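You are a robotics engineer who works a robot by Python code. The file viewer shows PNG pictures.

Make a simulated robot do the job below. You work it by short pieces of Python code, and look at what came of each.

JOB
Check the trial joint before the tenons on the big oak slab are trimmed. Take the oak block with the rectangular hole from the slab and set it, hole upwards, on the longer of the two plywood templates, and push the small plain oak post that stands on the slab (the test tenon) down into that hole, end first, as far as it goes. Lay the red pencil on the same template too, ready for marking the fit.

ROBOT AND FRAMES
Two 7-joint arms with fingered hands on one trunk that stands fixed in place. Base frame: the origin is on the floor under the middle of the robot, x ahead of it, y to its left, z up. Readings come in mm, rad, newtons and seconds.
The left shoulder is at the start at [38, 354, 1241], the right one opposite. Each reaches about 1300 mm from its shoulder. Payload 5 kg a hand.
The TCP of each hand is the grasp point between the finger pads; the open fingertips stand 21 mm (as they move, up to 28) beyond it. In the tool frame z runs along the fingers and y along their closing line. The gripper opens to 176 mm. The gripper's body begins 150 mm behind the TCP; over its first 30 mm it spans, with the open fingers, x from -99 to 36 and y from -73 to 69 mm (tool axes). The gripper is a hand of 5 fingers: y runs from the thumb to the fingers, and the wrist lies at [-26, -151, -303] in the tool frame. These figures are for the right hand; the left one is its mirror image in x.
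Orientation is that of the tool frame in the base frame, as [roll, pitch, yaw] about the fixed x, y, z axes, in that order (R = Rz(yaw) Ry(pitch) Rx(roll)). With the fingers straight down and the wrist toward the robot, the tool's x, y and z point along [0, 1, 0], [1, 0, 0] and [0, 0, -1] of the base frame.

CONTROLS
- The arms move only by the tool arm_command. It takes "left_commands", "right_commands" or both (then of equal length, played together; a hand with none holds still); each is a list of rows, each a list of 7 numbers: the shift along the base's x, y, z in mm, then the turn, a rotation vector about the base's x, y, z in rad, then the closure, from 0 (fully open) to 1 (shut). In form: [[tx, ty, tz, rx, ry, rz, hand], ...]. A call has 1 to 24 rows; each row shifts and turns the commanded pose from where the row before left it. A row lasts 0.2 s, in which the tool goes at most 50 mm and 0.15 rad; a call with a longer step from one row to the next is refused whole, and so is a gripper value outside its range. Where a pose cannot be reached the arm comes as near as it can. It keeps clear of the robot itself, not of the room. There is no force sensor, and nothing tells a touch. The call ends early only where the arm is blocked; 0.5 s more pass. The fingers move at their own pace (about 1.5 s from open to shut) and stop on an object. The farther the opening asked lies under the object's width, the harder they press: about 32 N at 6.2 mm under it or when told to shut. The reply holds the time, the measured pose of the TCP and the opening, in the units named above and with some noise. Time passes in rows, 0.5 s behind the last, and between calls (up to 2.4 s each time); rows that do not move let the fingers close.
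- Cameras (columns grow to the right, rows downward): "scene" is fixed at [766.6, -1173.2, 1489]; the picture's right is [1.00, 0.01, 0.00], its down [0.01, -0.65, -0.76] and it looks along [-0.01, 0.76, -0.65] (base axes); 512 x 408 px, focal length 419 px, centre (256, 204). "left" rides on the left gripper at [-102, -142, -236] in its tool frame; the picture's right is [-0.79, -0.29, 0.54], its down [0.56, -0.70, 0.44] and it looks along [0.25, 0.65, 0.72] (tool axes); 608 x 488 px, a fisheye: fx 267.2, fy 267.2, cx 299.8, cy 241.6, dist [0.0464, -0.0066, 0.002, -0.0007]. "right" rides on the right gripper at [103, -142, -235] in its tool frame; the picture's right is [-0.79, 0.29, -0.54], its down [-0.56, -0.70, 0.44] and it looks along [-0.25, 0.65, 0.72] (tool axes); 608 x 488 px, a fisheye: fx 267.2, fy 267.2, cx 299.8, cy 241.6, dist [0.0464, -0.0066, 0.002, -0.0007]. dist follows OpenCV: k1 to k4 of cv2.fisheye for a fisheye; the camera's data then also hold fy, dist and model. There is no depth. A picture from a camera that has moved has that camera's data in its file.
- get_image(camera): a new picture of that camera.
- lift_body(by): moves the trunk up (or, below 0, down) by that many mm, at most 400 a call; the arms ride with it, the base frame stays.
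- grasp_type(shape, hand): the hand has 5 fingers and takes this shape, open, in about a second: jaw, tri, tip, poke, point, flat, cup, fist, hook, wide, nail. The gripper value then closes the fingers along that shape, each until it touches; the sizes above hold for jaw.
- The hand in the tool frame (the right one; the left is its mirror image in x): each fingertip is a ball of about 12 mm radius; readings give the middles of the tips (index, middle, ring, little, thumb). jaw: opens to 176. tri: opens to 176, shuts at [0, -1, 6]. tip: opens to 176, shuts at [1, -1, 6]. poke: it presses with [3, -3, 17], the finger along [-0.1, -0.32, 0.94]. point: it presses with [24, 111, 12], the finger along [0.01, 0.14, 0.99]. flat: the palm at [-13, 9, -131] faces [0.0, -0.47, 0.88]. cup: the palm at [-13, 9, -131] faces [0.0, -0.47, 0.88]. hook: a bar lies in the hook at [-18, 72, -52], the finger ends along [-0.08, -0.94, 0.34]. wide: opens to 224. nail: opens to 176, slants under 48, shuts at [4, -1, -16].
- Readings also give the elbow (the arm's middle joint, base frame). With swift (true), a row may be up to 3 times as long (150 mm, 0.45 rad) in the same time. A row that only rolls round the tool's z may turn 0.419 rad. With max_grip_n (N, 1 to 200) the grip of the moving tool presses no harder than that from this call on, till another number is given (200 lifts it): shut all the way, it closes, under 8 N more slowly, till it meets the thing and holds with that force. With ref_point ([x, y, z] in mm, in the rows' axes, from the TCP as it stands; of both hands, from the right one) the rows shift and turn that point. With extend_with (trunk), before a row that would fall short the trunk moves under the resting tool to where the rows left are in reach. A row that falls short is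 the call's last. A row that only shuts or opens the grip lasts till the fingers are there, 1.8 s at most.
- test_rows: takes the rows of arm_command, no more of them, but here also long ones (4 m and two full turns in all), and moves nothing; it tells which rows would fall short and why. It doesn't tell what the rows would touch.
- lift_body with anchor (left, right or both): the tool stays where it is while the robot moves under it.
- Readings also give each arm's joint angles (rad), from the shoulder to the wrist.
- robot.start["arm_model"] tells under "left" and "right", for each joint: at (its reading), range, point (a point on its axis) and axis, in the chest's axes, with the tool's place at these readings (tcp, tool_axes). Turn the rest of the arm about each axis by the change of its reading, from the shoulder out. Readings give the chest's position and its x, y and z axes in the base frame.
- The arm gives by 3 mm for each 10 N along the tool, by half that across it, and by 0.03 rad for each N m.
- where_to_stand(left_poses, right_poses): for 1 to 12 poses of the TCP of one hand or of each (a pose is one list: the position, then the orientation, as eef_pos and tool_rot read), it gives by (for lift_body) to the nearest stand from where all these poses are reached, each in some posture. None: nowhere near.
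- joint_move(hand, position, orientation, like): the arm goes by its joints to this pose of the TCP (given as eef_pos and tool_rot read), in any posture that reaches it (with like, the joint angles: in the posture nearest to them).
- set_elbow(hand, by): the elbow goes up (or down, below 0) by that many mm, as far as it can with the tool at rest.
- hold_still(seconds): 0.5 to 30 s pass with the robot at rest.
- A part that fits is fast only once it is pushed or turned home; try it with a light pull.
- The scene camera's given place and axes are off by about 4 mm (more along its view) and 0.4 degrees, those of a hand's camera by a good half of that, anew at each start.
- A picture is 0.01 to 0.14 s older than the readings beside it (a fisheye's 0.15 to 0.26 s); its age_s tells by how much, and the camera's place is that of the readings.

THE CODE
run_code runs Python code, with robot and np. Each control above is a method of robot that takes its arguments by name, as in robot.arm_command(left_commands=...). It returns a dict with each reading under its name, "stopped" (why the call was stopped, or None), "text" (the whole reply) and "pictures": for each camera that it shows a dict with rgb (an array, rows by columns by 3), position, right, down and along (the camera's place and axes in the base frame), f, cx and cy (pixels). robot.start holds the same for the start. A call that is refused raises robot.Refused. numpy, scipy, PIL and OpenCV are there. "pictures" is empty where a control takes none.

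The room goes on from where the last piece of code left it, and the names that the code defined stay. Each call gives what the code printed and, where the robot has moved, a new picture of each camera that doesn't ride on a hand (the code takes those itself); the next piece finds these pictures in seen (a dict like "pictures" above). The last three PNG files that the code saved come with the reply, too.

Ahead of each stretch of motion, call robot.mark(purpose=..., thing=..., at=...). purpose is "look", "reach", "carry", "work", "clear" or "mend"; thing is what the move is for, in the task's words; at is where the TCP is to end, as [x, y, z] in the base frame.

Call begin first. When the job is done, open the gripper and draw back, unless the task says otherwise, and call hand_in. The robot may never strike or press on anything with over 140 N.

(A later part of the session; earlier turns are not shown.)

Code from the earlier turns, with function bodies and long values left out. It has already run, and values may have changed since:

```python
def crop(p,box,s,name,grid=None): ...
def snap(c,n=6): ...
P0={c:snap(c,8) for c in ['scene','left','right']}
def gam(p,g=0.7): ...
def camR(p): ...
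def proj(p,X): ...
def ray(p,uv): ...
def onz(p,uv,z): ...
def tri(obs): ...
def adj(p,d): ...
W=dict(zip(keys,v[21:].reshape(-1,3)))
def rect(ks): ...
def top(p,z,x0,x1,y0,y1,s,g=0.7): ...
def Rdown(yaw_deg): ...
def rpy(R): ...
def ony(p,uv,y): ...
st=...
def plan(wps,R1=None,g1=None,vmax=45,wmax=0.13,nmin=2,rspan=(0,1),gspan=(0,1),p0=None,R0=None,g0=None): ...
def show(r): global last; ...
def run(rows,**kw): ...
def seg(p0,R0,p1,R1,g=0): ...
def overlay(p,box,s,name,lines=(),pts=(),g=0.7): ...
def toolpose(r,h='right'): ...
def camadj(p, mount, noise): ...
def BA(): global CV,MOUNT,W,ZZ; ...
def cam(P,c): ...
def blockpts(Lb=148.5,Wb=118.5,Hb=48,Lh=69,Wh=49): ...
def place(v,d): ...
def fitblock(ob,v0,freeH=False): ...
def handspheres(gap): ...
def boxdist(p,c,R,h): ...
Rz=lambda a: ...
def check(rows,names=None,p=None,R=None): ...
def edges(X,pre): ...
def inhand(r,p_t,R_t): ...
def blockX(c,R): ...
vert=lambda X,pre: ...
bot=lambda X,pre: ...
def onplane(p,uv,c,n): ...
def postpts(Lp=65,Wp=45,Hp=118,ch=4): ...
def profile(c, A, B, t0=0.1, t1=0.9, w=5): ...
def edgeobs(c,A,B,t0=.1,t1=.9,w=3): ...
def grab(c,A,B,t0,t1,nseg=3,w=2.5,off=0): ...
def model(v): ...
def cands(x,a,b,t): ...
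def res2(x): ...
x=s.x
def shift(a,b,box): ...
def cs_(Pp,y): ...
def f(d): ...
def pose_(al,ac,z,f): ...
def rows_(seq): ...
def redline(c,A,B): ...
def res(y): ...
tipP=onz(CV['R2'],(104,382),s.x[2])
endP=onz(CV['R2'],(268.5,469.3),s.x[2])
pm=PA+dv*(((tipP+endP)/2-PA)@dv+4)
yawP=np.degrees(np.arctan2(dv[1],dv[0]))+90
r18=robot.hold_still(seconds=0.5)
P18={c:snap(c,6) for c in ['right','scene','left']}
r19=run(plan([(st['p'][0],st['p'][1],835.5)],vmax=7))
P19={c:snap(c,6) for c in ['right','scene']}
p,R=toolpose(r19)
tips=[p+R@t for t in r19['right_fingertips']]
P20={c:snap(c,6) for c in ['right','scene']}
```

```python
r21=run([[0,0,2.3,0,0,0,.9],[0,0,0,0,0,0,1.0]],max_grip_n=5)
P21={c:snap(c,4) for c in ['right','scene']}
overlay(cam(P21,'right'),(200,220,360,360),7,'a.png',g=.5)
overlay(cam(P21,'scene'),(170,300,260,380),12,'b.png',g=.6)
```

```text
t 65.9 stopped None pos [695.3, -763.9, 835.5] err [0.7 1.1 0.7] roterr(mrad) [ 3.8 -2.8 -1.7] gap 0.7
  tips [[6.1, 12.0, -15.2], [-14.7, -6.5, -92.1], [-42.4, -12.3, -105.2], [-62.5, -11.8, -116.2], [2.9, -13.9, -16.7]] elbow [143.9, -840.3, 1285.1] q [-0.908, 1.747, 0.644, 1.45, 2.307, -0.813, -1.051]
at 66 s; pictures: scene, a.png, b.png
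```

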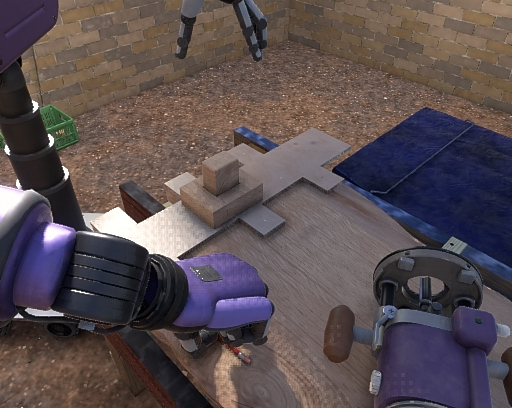

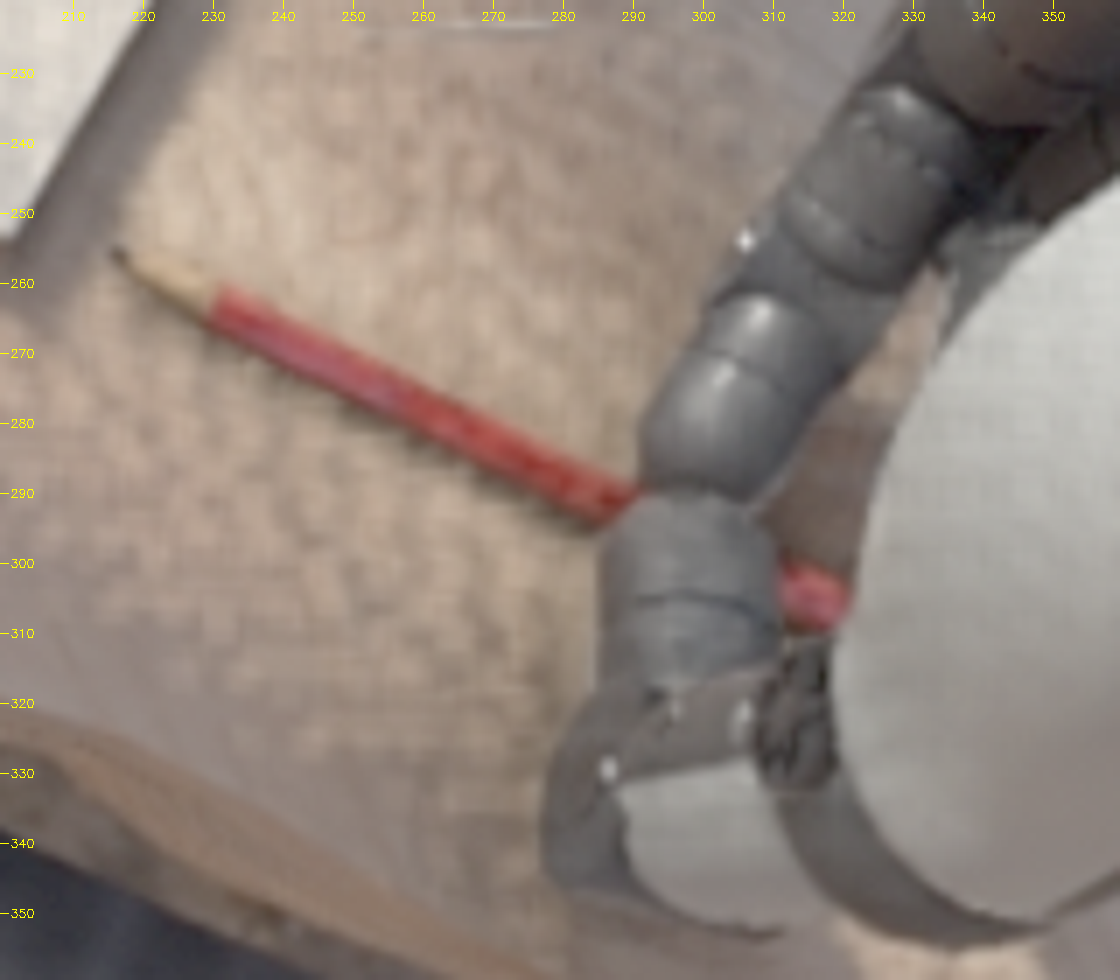

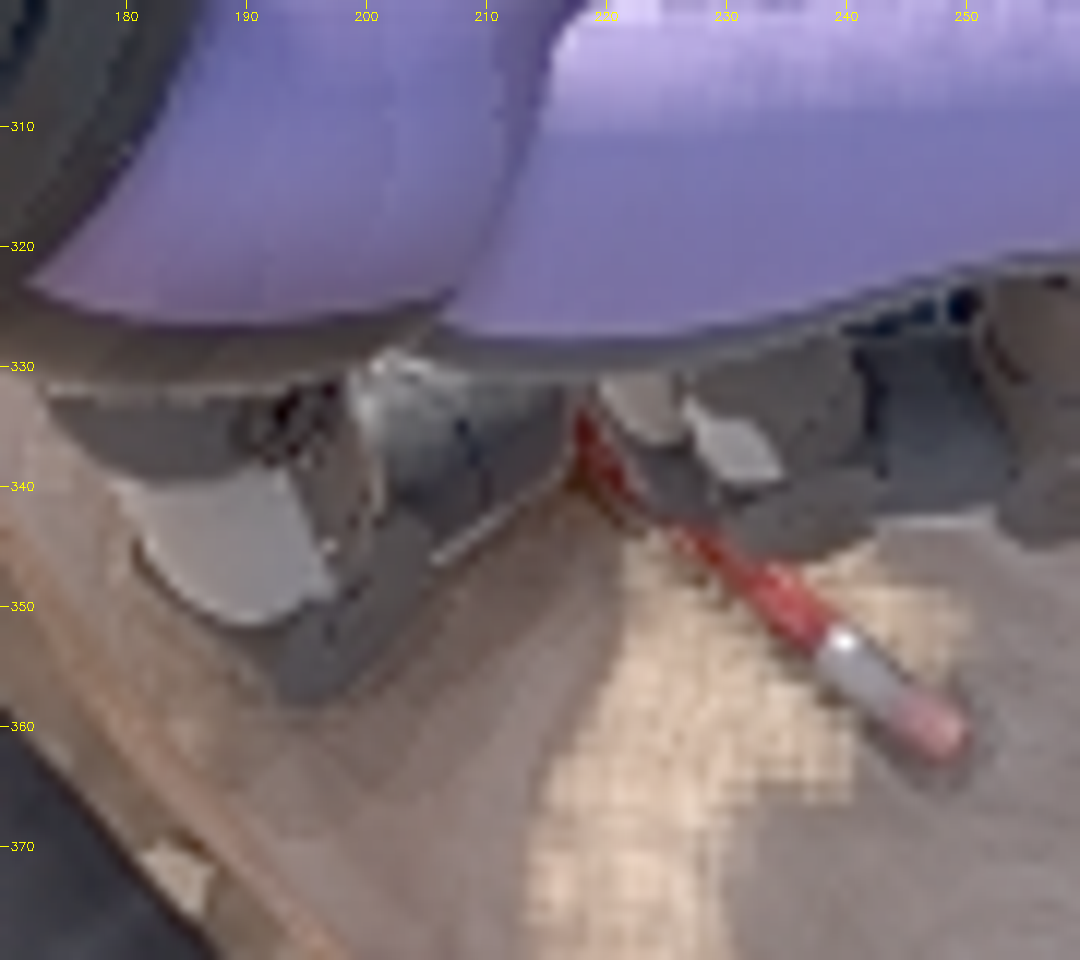

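```python
robot.mark(purpose="carry",thing="red pencil",at=[540,-555,850])
r22=run([[0,0,5,0,0,0,1.0],[0,0,8,0,0,0,1.0],[0,0,8,0,0,0,1.0],[0,0,6,0,0,0,1.0]])
P22={c:snap(c,4) for c in ['right','scene']}
overlay(cam(P22,'right'),(200,220,360,360),7,'a.png',g=.5)
overlay(cam(P22,'scene'),(170,290,260,380),12,'b.png',g=.6)
```

```text
t 67.2 stopped None pos [696.0, -763.5, 861.6] err [ 1.4  1.5 -0.2] roterr(mrad) [ 1.7 -2.  -1.7] gap 0.1
  tips [[6.7, 11.4, -15.3], [-14.9, -4.9, -99.6], [-43.5, -7.2, -112.4], [-64.3, -10.7, -121.6], [3.5, -13.1, -17.5]] elbow [134.3, -842.3, 1290.6] q [-0.85, 1.733, 0.642, 1.466, 2.262, -0.857, -1.004]
at 67 s; pictures: scene, a.png, b.png
```

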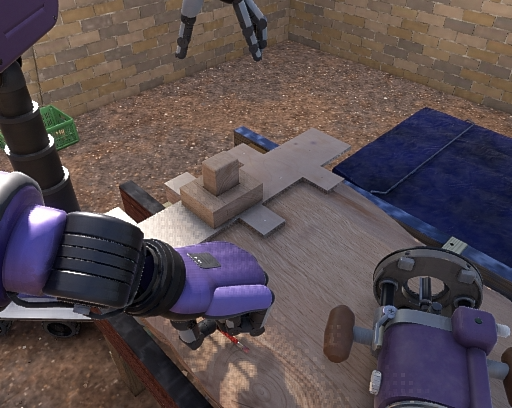

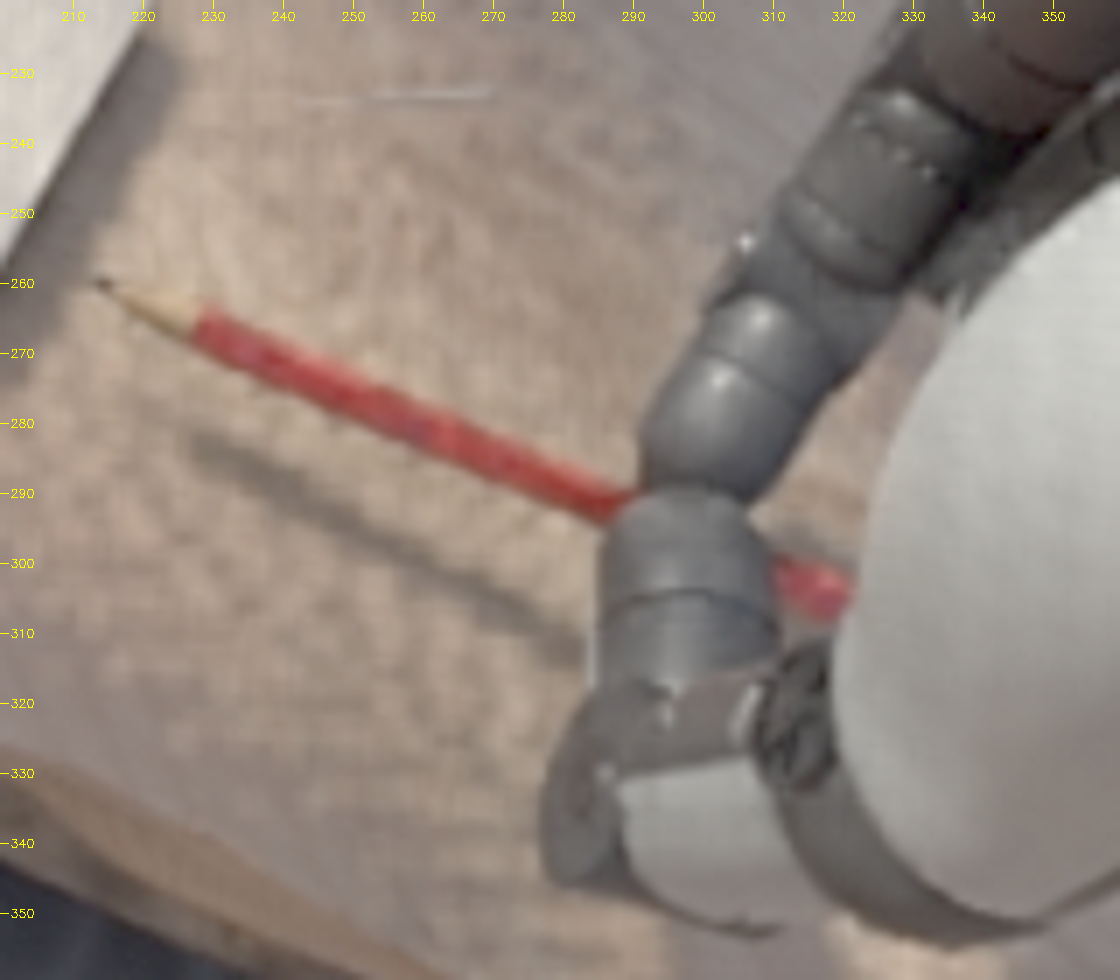

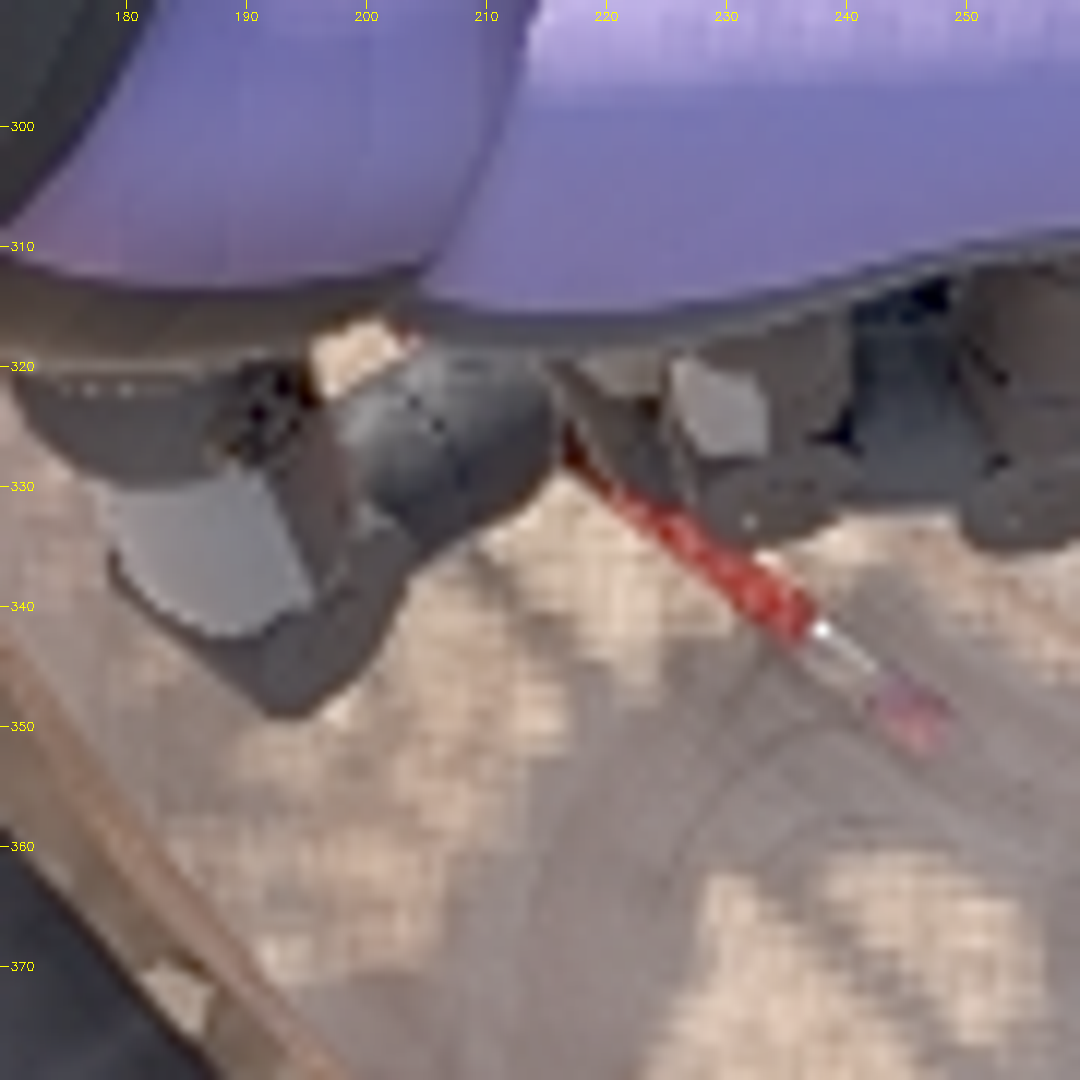

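```python
p,R=toolpose(r22); zp=p[2]+6
t_=onz(cam(P22,'right'),(213.5,259.6),zp); m_=onz(cam(P22,'right'),(315,303.5),zp); e_=onz(cam(P22,'scene'),(248,351.5),zp)
ang=np.degrees(np.arctan2((m_-t_)[1],(m_-t_)[0])); print(t_,m_,e_,ang,np.linalg.norm(e_-t_))
ct=R.T@((t_+e_)/2-p); print('centre in tool',ct)
Rl=Rdown(yawP+(-45-ang)); pl=np.array([529.5,-560.5,0])-Rl@[ct[0],ct[1],0]-[.7,1,0]; pl[2]=857; print(pl)
rows=plan([(688,-757,890),(pl[0]+6,pl[1]-8,890),pl],Rl,vmax=30); check(rows)
r23=run(rows)
P23={c:snap(c,4) for c in ['right','scene']}
overlay(cam(P23,'right'),(100,140,420,420),4,'a.png',g=.8)
overlay(cam(P23,'scene'),(60,170,260,320),6,'b.png',g=.9)
```

```text
[ 617.2 -703.4  867.6] [ 710.9 -778.6  867.6] [ 750.2 -811.6  867.6] -38.740641566549364 171.46718864882124
centre in tool [12.6 -5.3 -6. ]
[ 540.4 -568.8  857. ]
12 rows; clearance {'post': (93.2, 11), 'block': (56.3, 11), 'templ': (-13.0, 11), 'router': (156.0, 0)}
t 70.1 stopped None pos [539.3, -568.4, 855.9] err [-1.1  0.4 -1.1] roterr(mrad) [ 0.7 -2.7 -1.5] gap 0.1
  tips [[6.7, 11.4, -15.3], [-14.9, -4.9, -99.6], [-43.5, -7.2, -112.4], [-64.3, -10.7, -121.6], [3.5, -13.1, -17.5]] elbow [-17.3, -842.3, 1145.8] q [-0.7, 1.306, 0.724, 2.204, 1.489, -0.981, -0.192]
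at 70 s; pictures: scene, a.png, b.png
```

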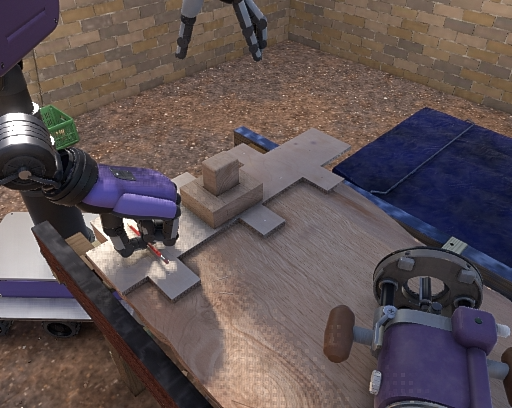

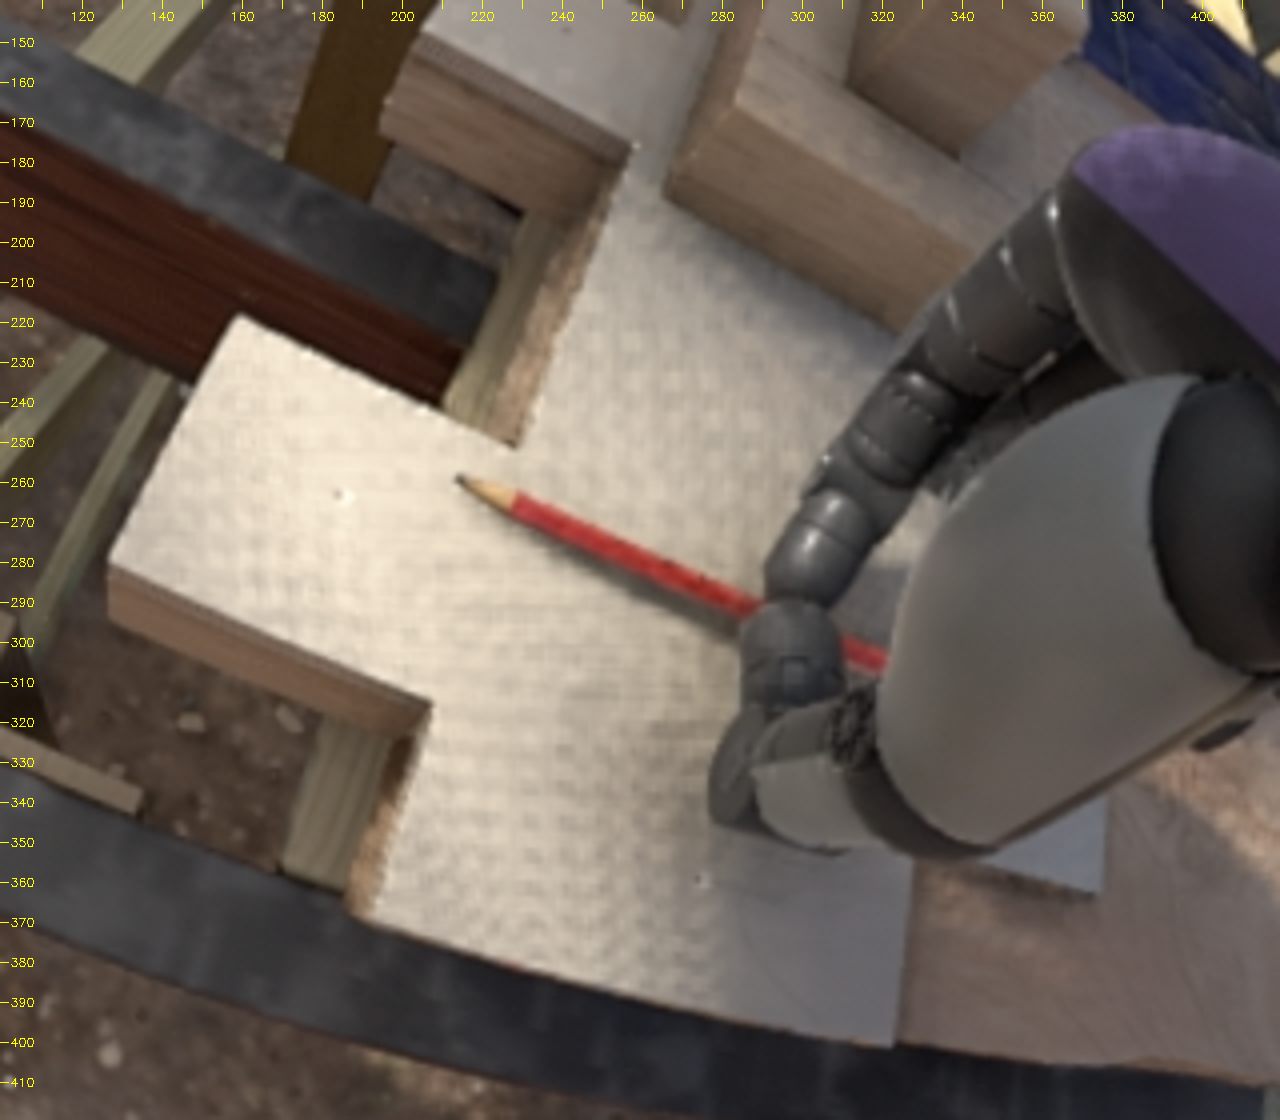

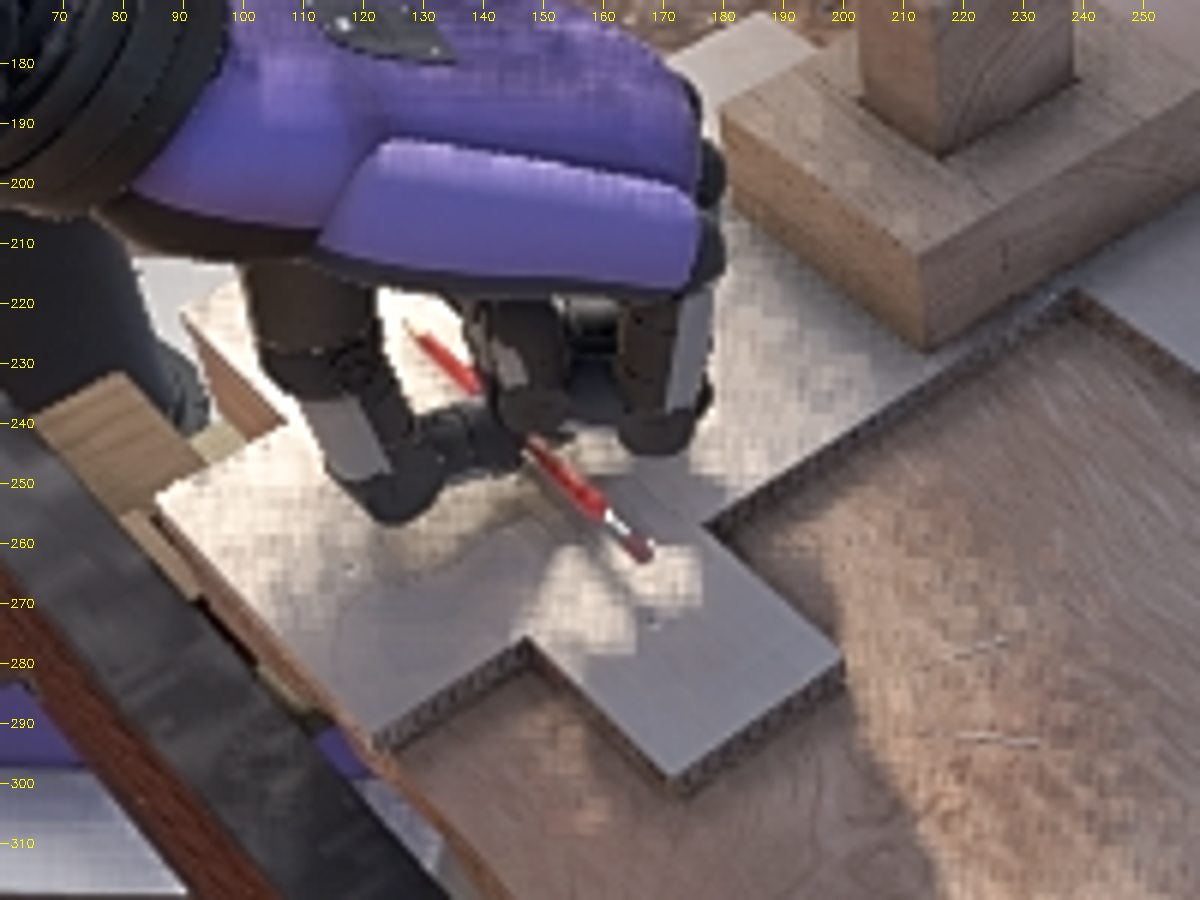

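```python
r=run([[0,0,-2.5,0,0,0,1],[0,0,-3.5,0,0,0,1],[0,0,-2.3,0,0,0,1]])
robot.mark(purpose="clear",thing="red pencil",at=[520,-600,1000])
r24=run([[0,0,0,0,0,0,.85]])
P24={c:snap(c,3) for c in ['right','scene']}
overlay(cam(P24,'right'),(170,200,380,380),5,'a.png',g=.8)
overlay(cam(P24,'scene'),(90,200,210,300),8,'b.png',g=.9)
```

```text
t 71.0 stopped None pos [540.4, -567.2, 848.5] err [ 0.   1.6 -0.2] roterr(mrad) [ 0.3 -0.5 -1.5] gap 0.4
  tips [[6.7, 11.4, -15.3], [-14.9, -4.9, -99.6], [-43.5, -7.2, -112.4], [-64.3, -10.7, -121.6], [3.5, -13.1, -17.5]] elbow [-17.8, -844.3, 1145.6] q [-0.703, 1.309, 0.705, 2.199, 1.484, -0.963, -0.197]
t 72.5 stopped None pos [540.4, -569.4, 847.9] err [ 0.  -0.6 -0.8] roterr(mrad) [ 2.1 -2.9 -1.5] gap 33.9
  tips [[3.0, 30.9, -15.4], [-15.1, -7.4, -85.0], [-42.9, -12.4, -100.8], [-63.8, -14.1, -111.6], [3.0, -27.9, -17.2]] elbow [-15.5, -842.9, 1143.8] q [-0.703, 1.306, 0.709, 2.199, 1.484, -0.963, -0.199]
at 73 s; pictures: scene, a.png, b.png
```

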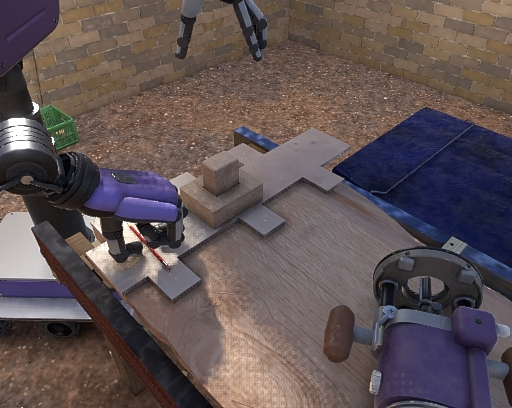

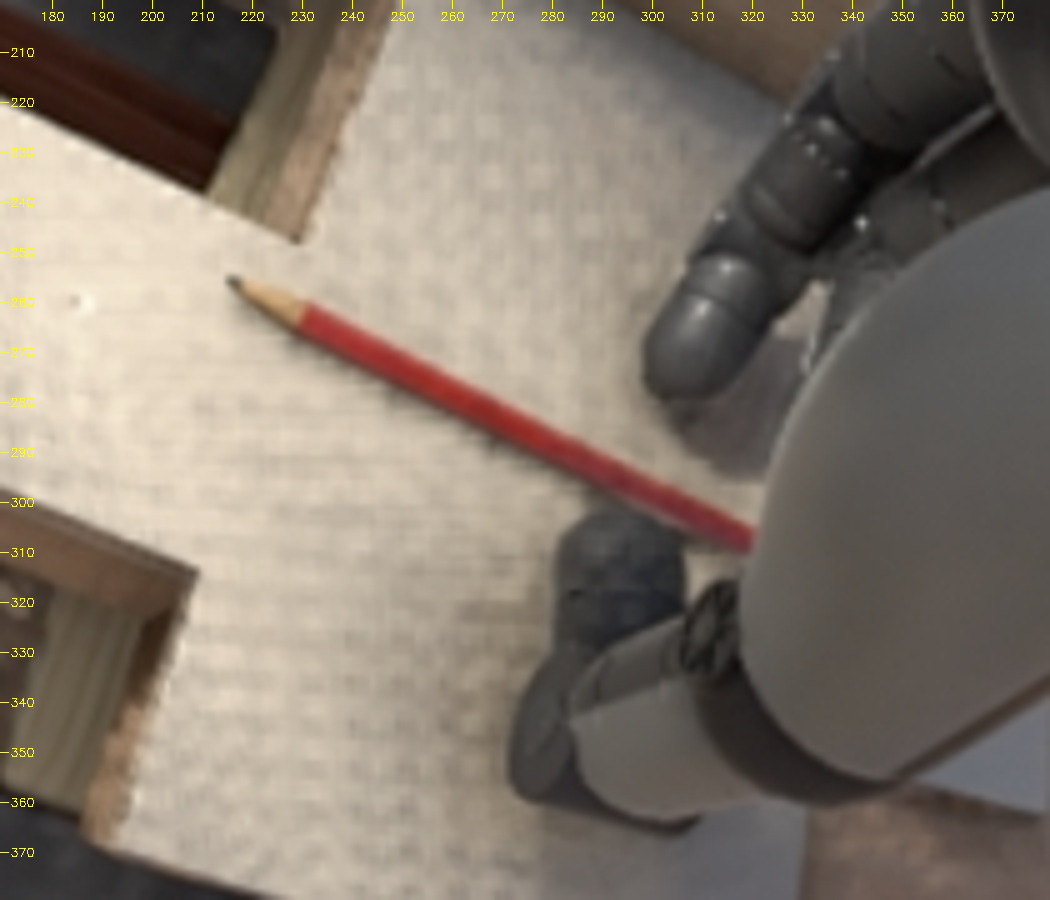

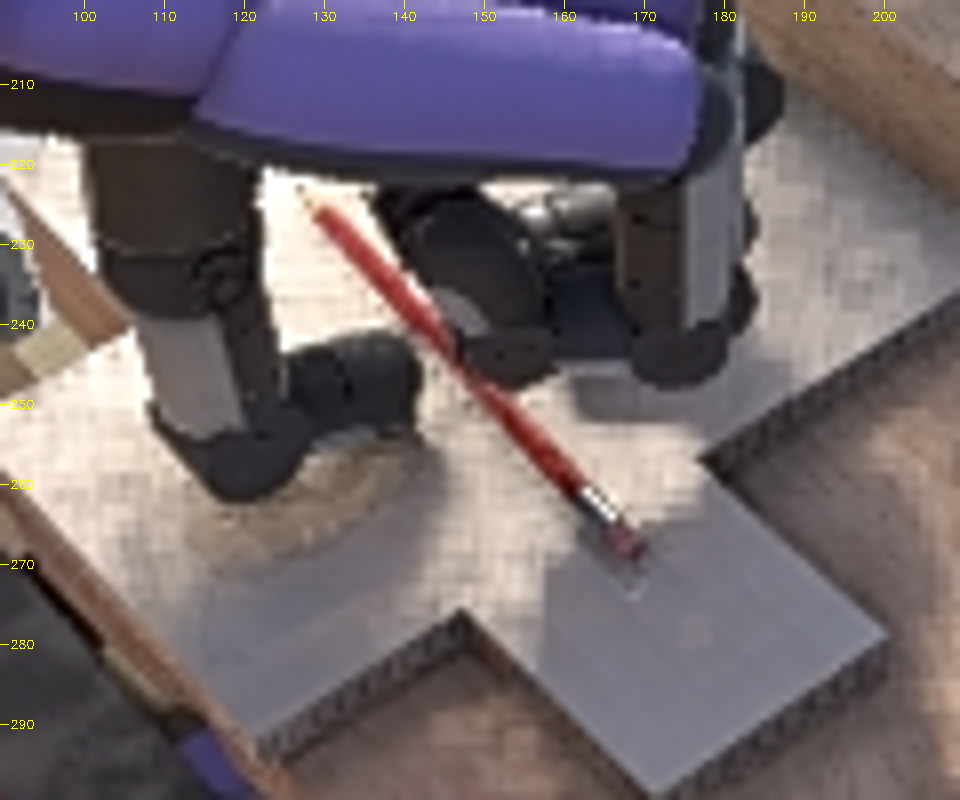

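```python
robot.mark(purpose="clear",thing="red pencil",at=[520,-660,1070])
rows=plan([st['p']+[0,0,150],(520,-660,1070)],g1=0.0,gspan=(.2,.7),vmax=35)
r25=run(rows,max_grip_n=200)
P25={c:snap(c,5) for c in ['right','scene','left']}
x2=x.copy(); x2[9:11]=[679.2,-415]; x2[:3]=[679.2,-415,850]; x2[3:6]=[0,0,x[12]]; x2[6:8]=[66,46]
X=model(x2); Ls=edges(X,'P')+edges(X,'B')
overlay(cam(P25,'right'),(0,40,340,400),3,'a.png',g=.8,pts=[W[k] for k in W if k[0]=='T'])
overlay(cam(P25,'scene'),(70,110,370,320),4,'b.png',g=.9,lines=Ls,pts=[W[k] for k in W if k[0]=='T'])
print('router unmoved',shift(P0['scene'],P25['scene'],(380,255,490,390)),'template',shift(P0['scene'],P25['scene'],(295,125,355,170)))
```

```text
t 75.2 stopped None pos [519.4, -659.0, 1068.4] err [-0.6  1.  -1.6] roterr(mrad) [ 5.2 -5.7 -0.5] gap 168.7
  tips [[0.3, 98.7, 4.6], [-14.7, -5.8, -83.3], [-43.3, -12.6, -96.9], [-63.9, -13.9, -108.0], [-0.4, -101.8, 4.2]] elbow [-4.1, -842.1, 1142.9] q [-0.49, 1.295, 1.058, 2.056, 1.773, -1.463, -0.286]
router unmoved ([0.0, 0.0], 0.04) template ([-0.01, -0.01], 0.04)
at 76 s; pictures: scene, a.png, b.png
```

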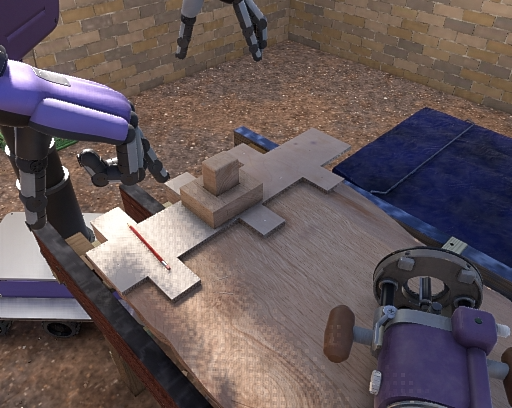

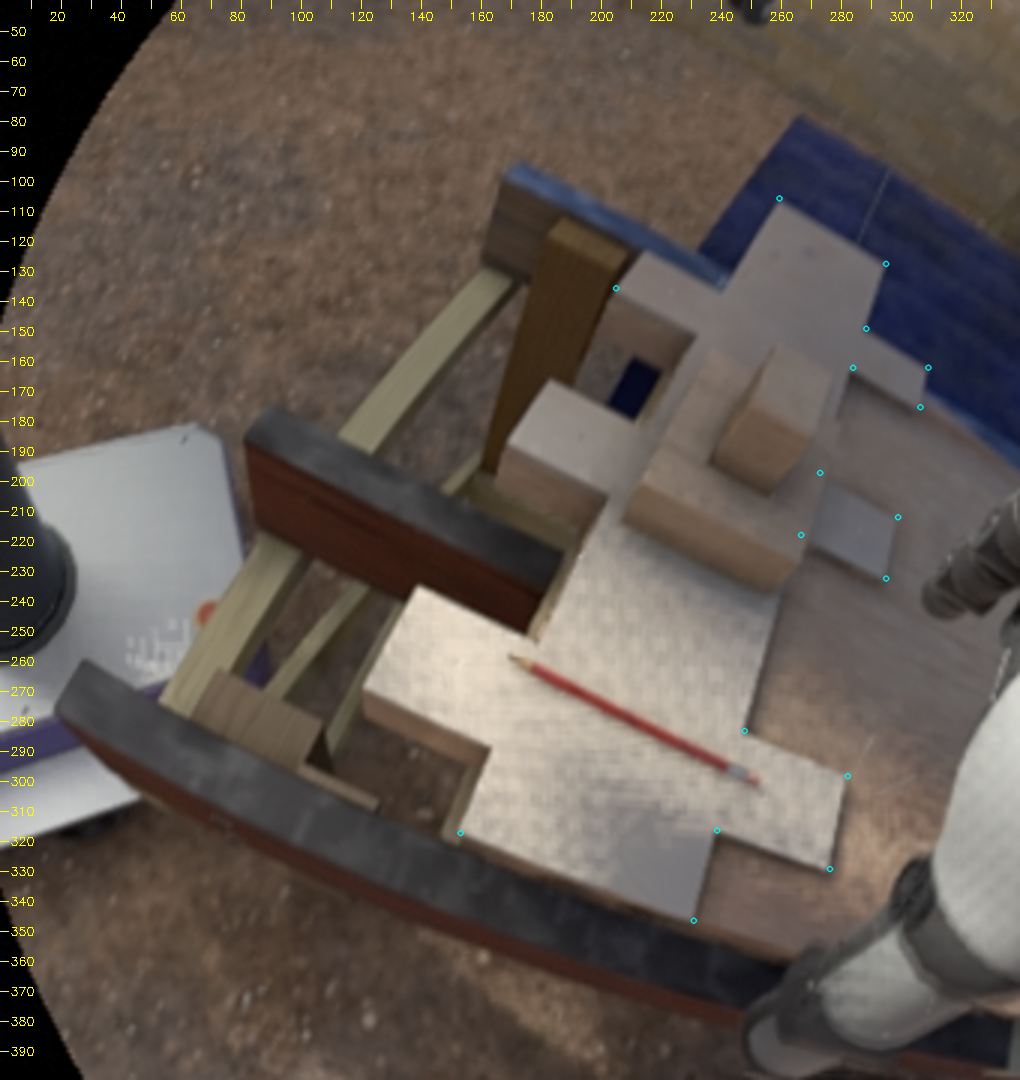

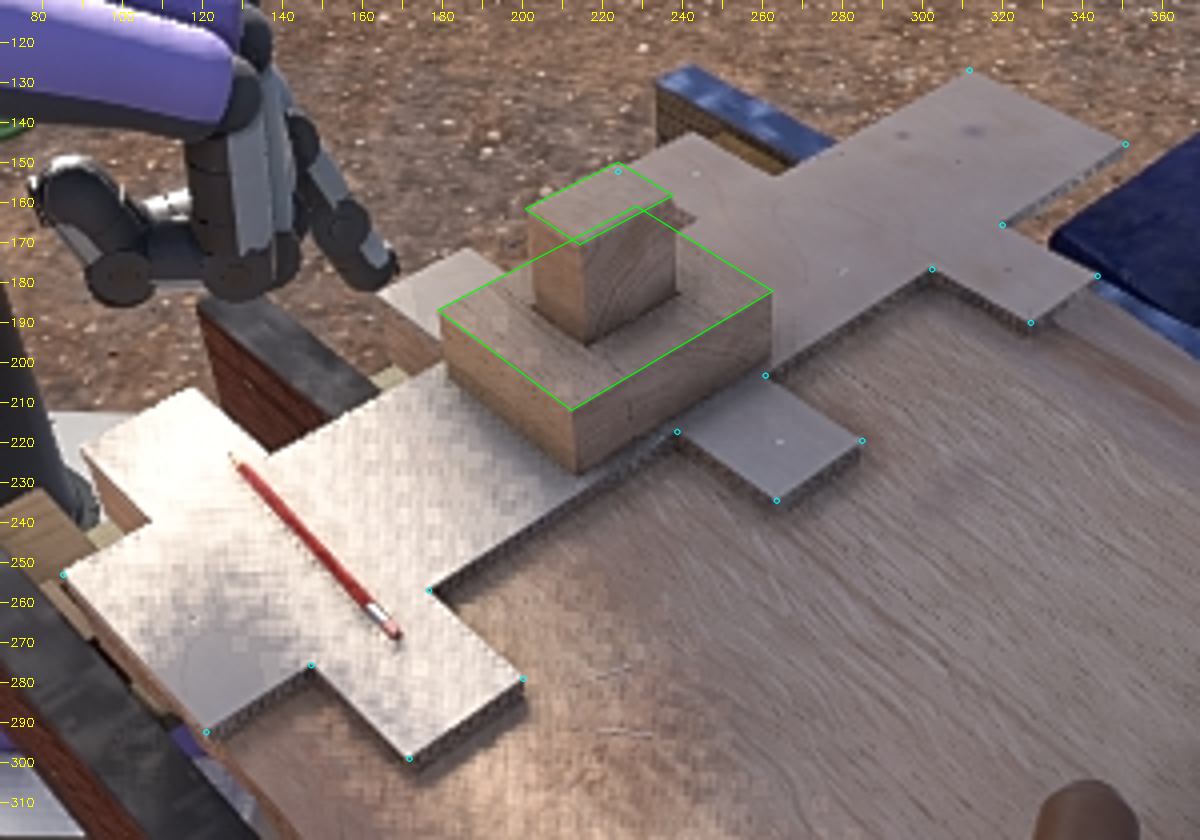

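Request:
hand_in()

```text
Handed in.
```

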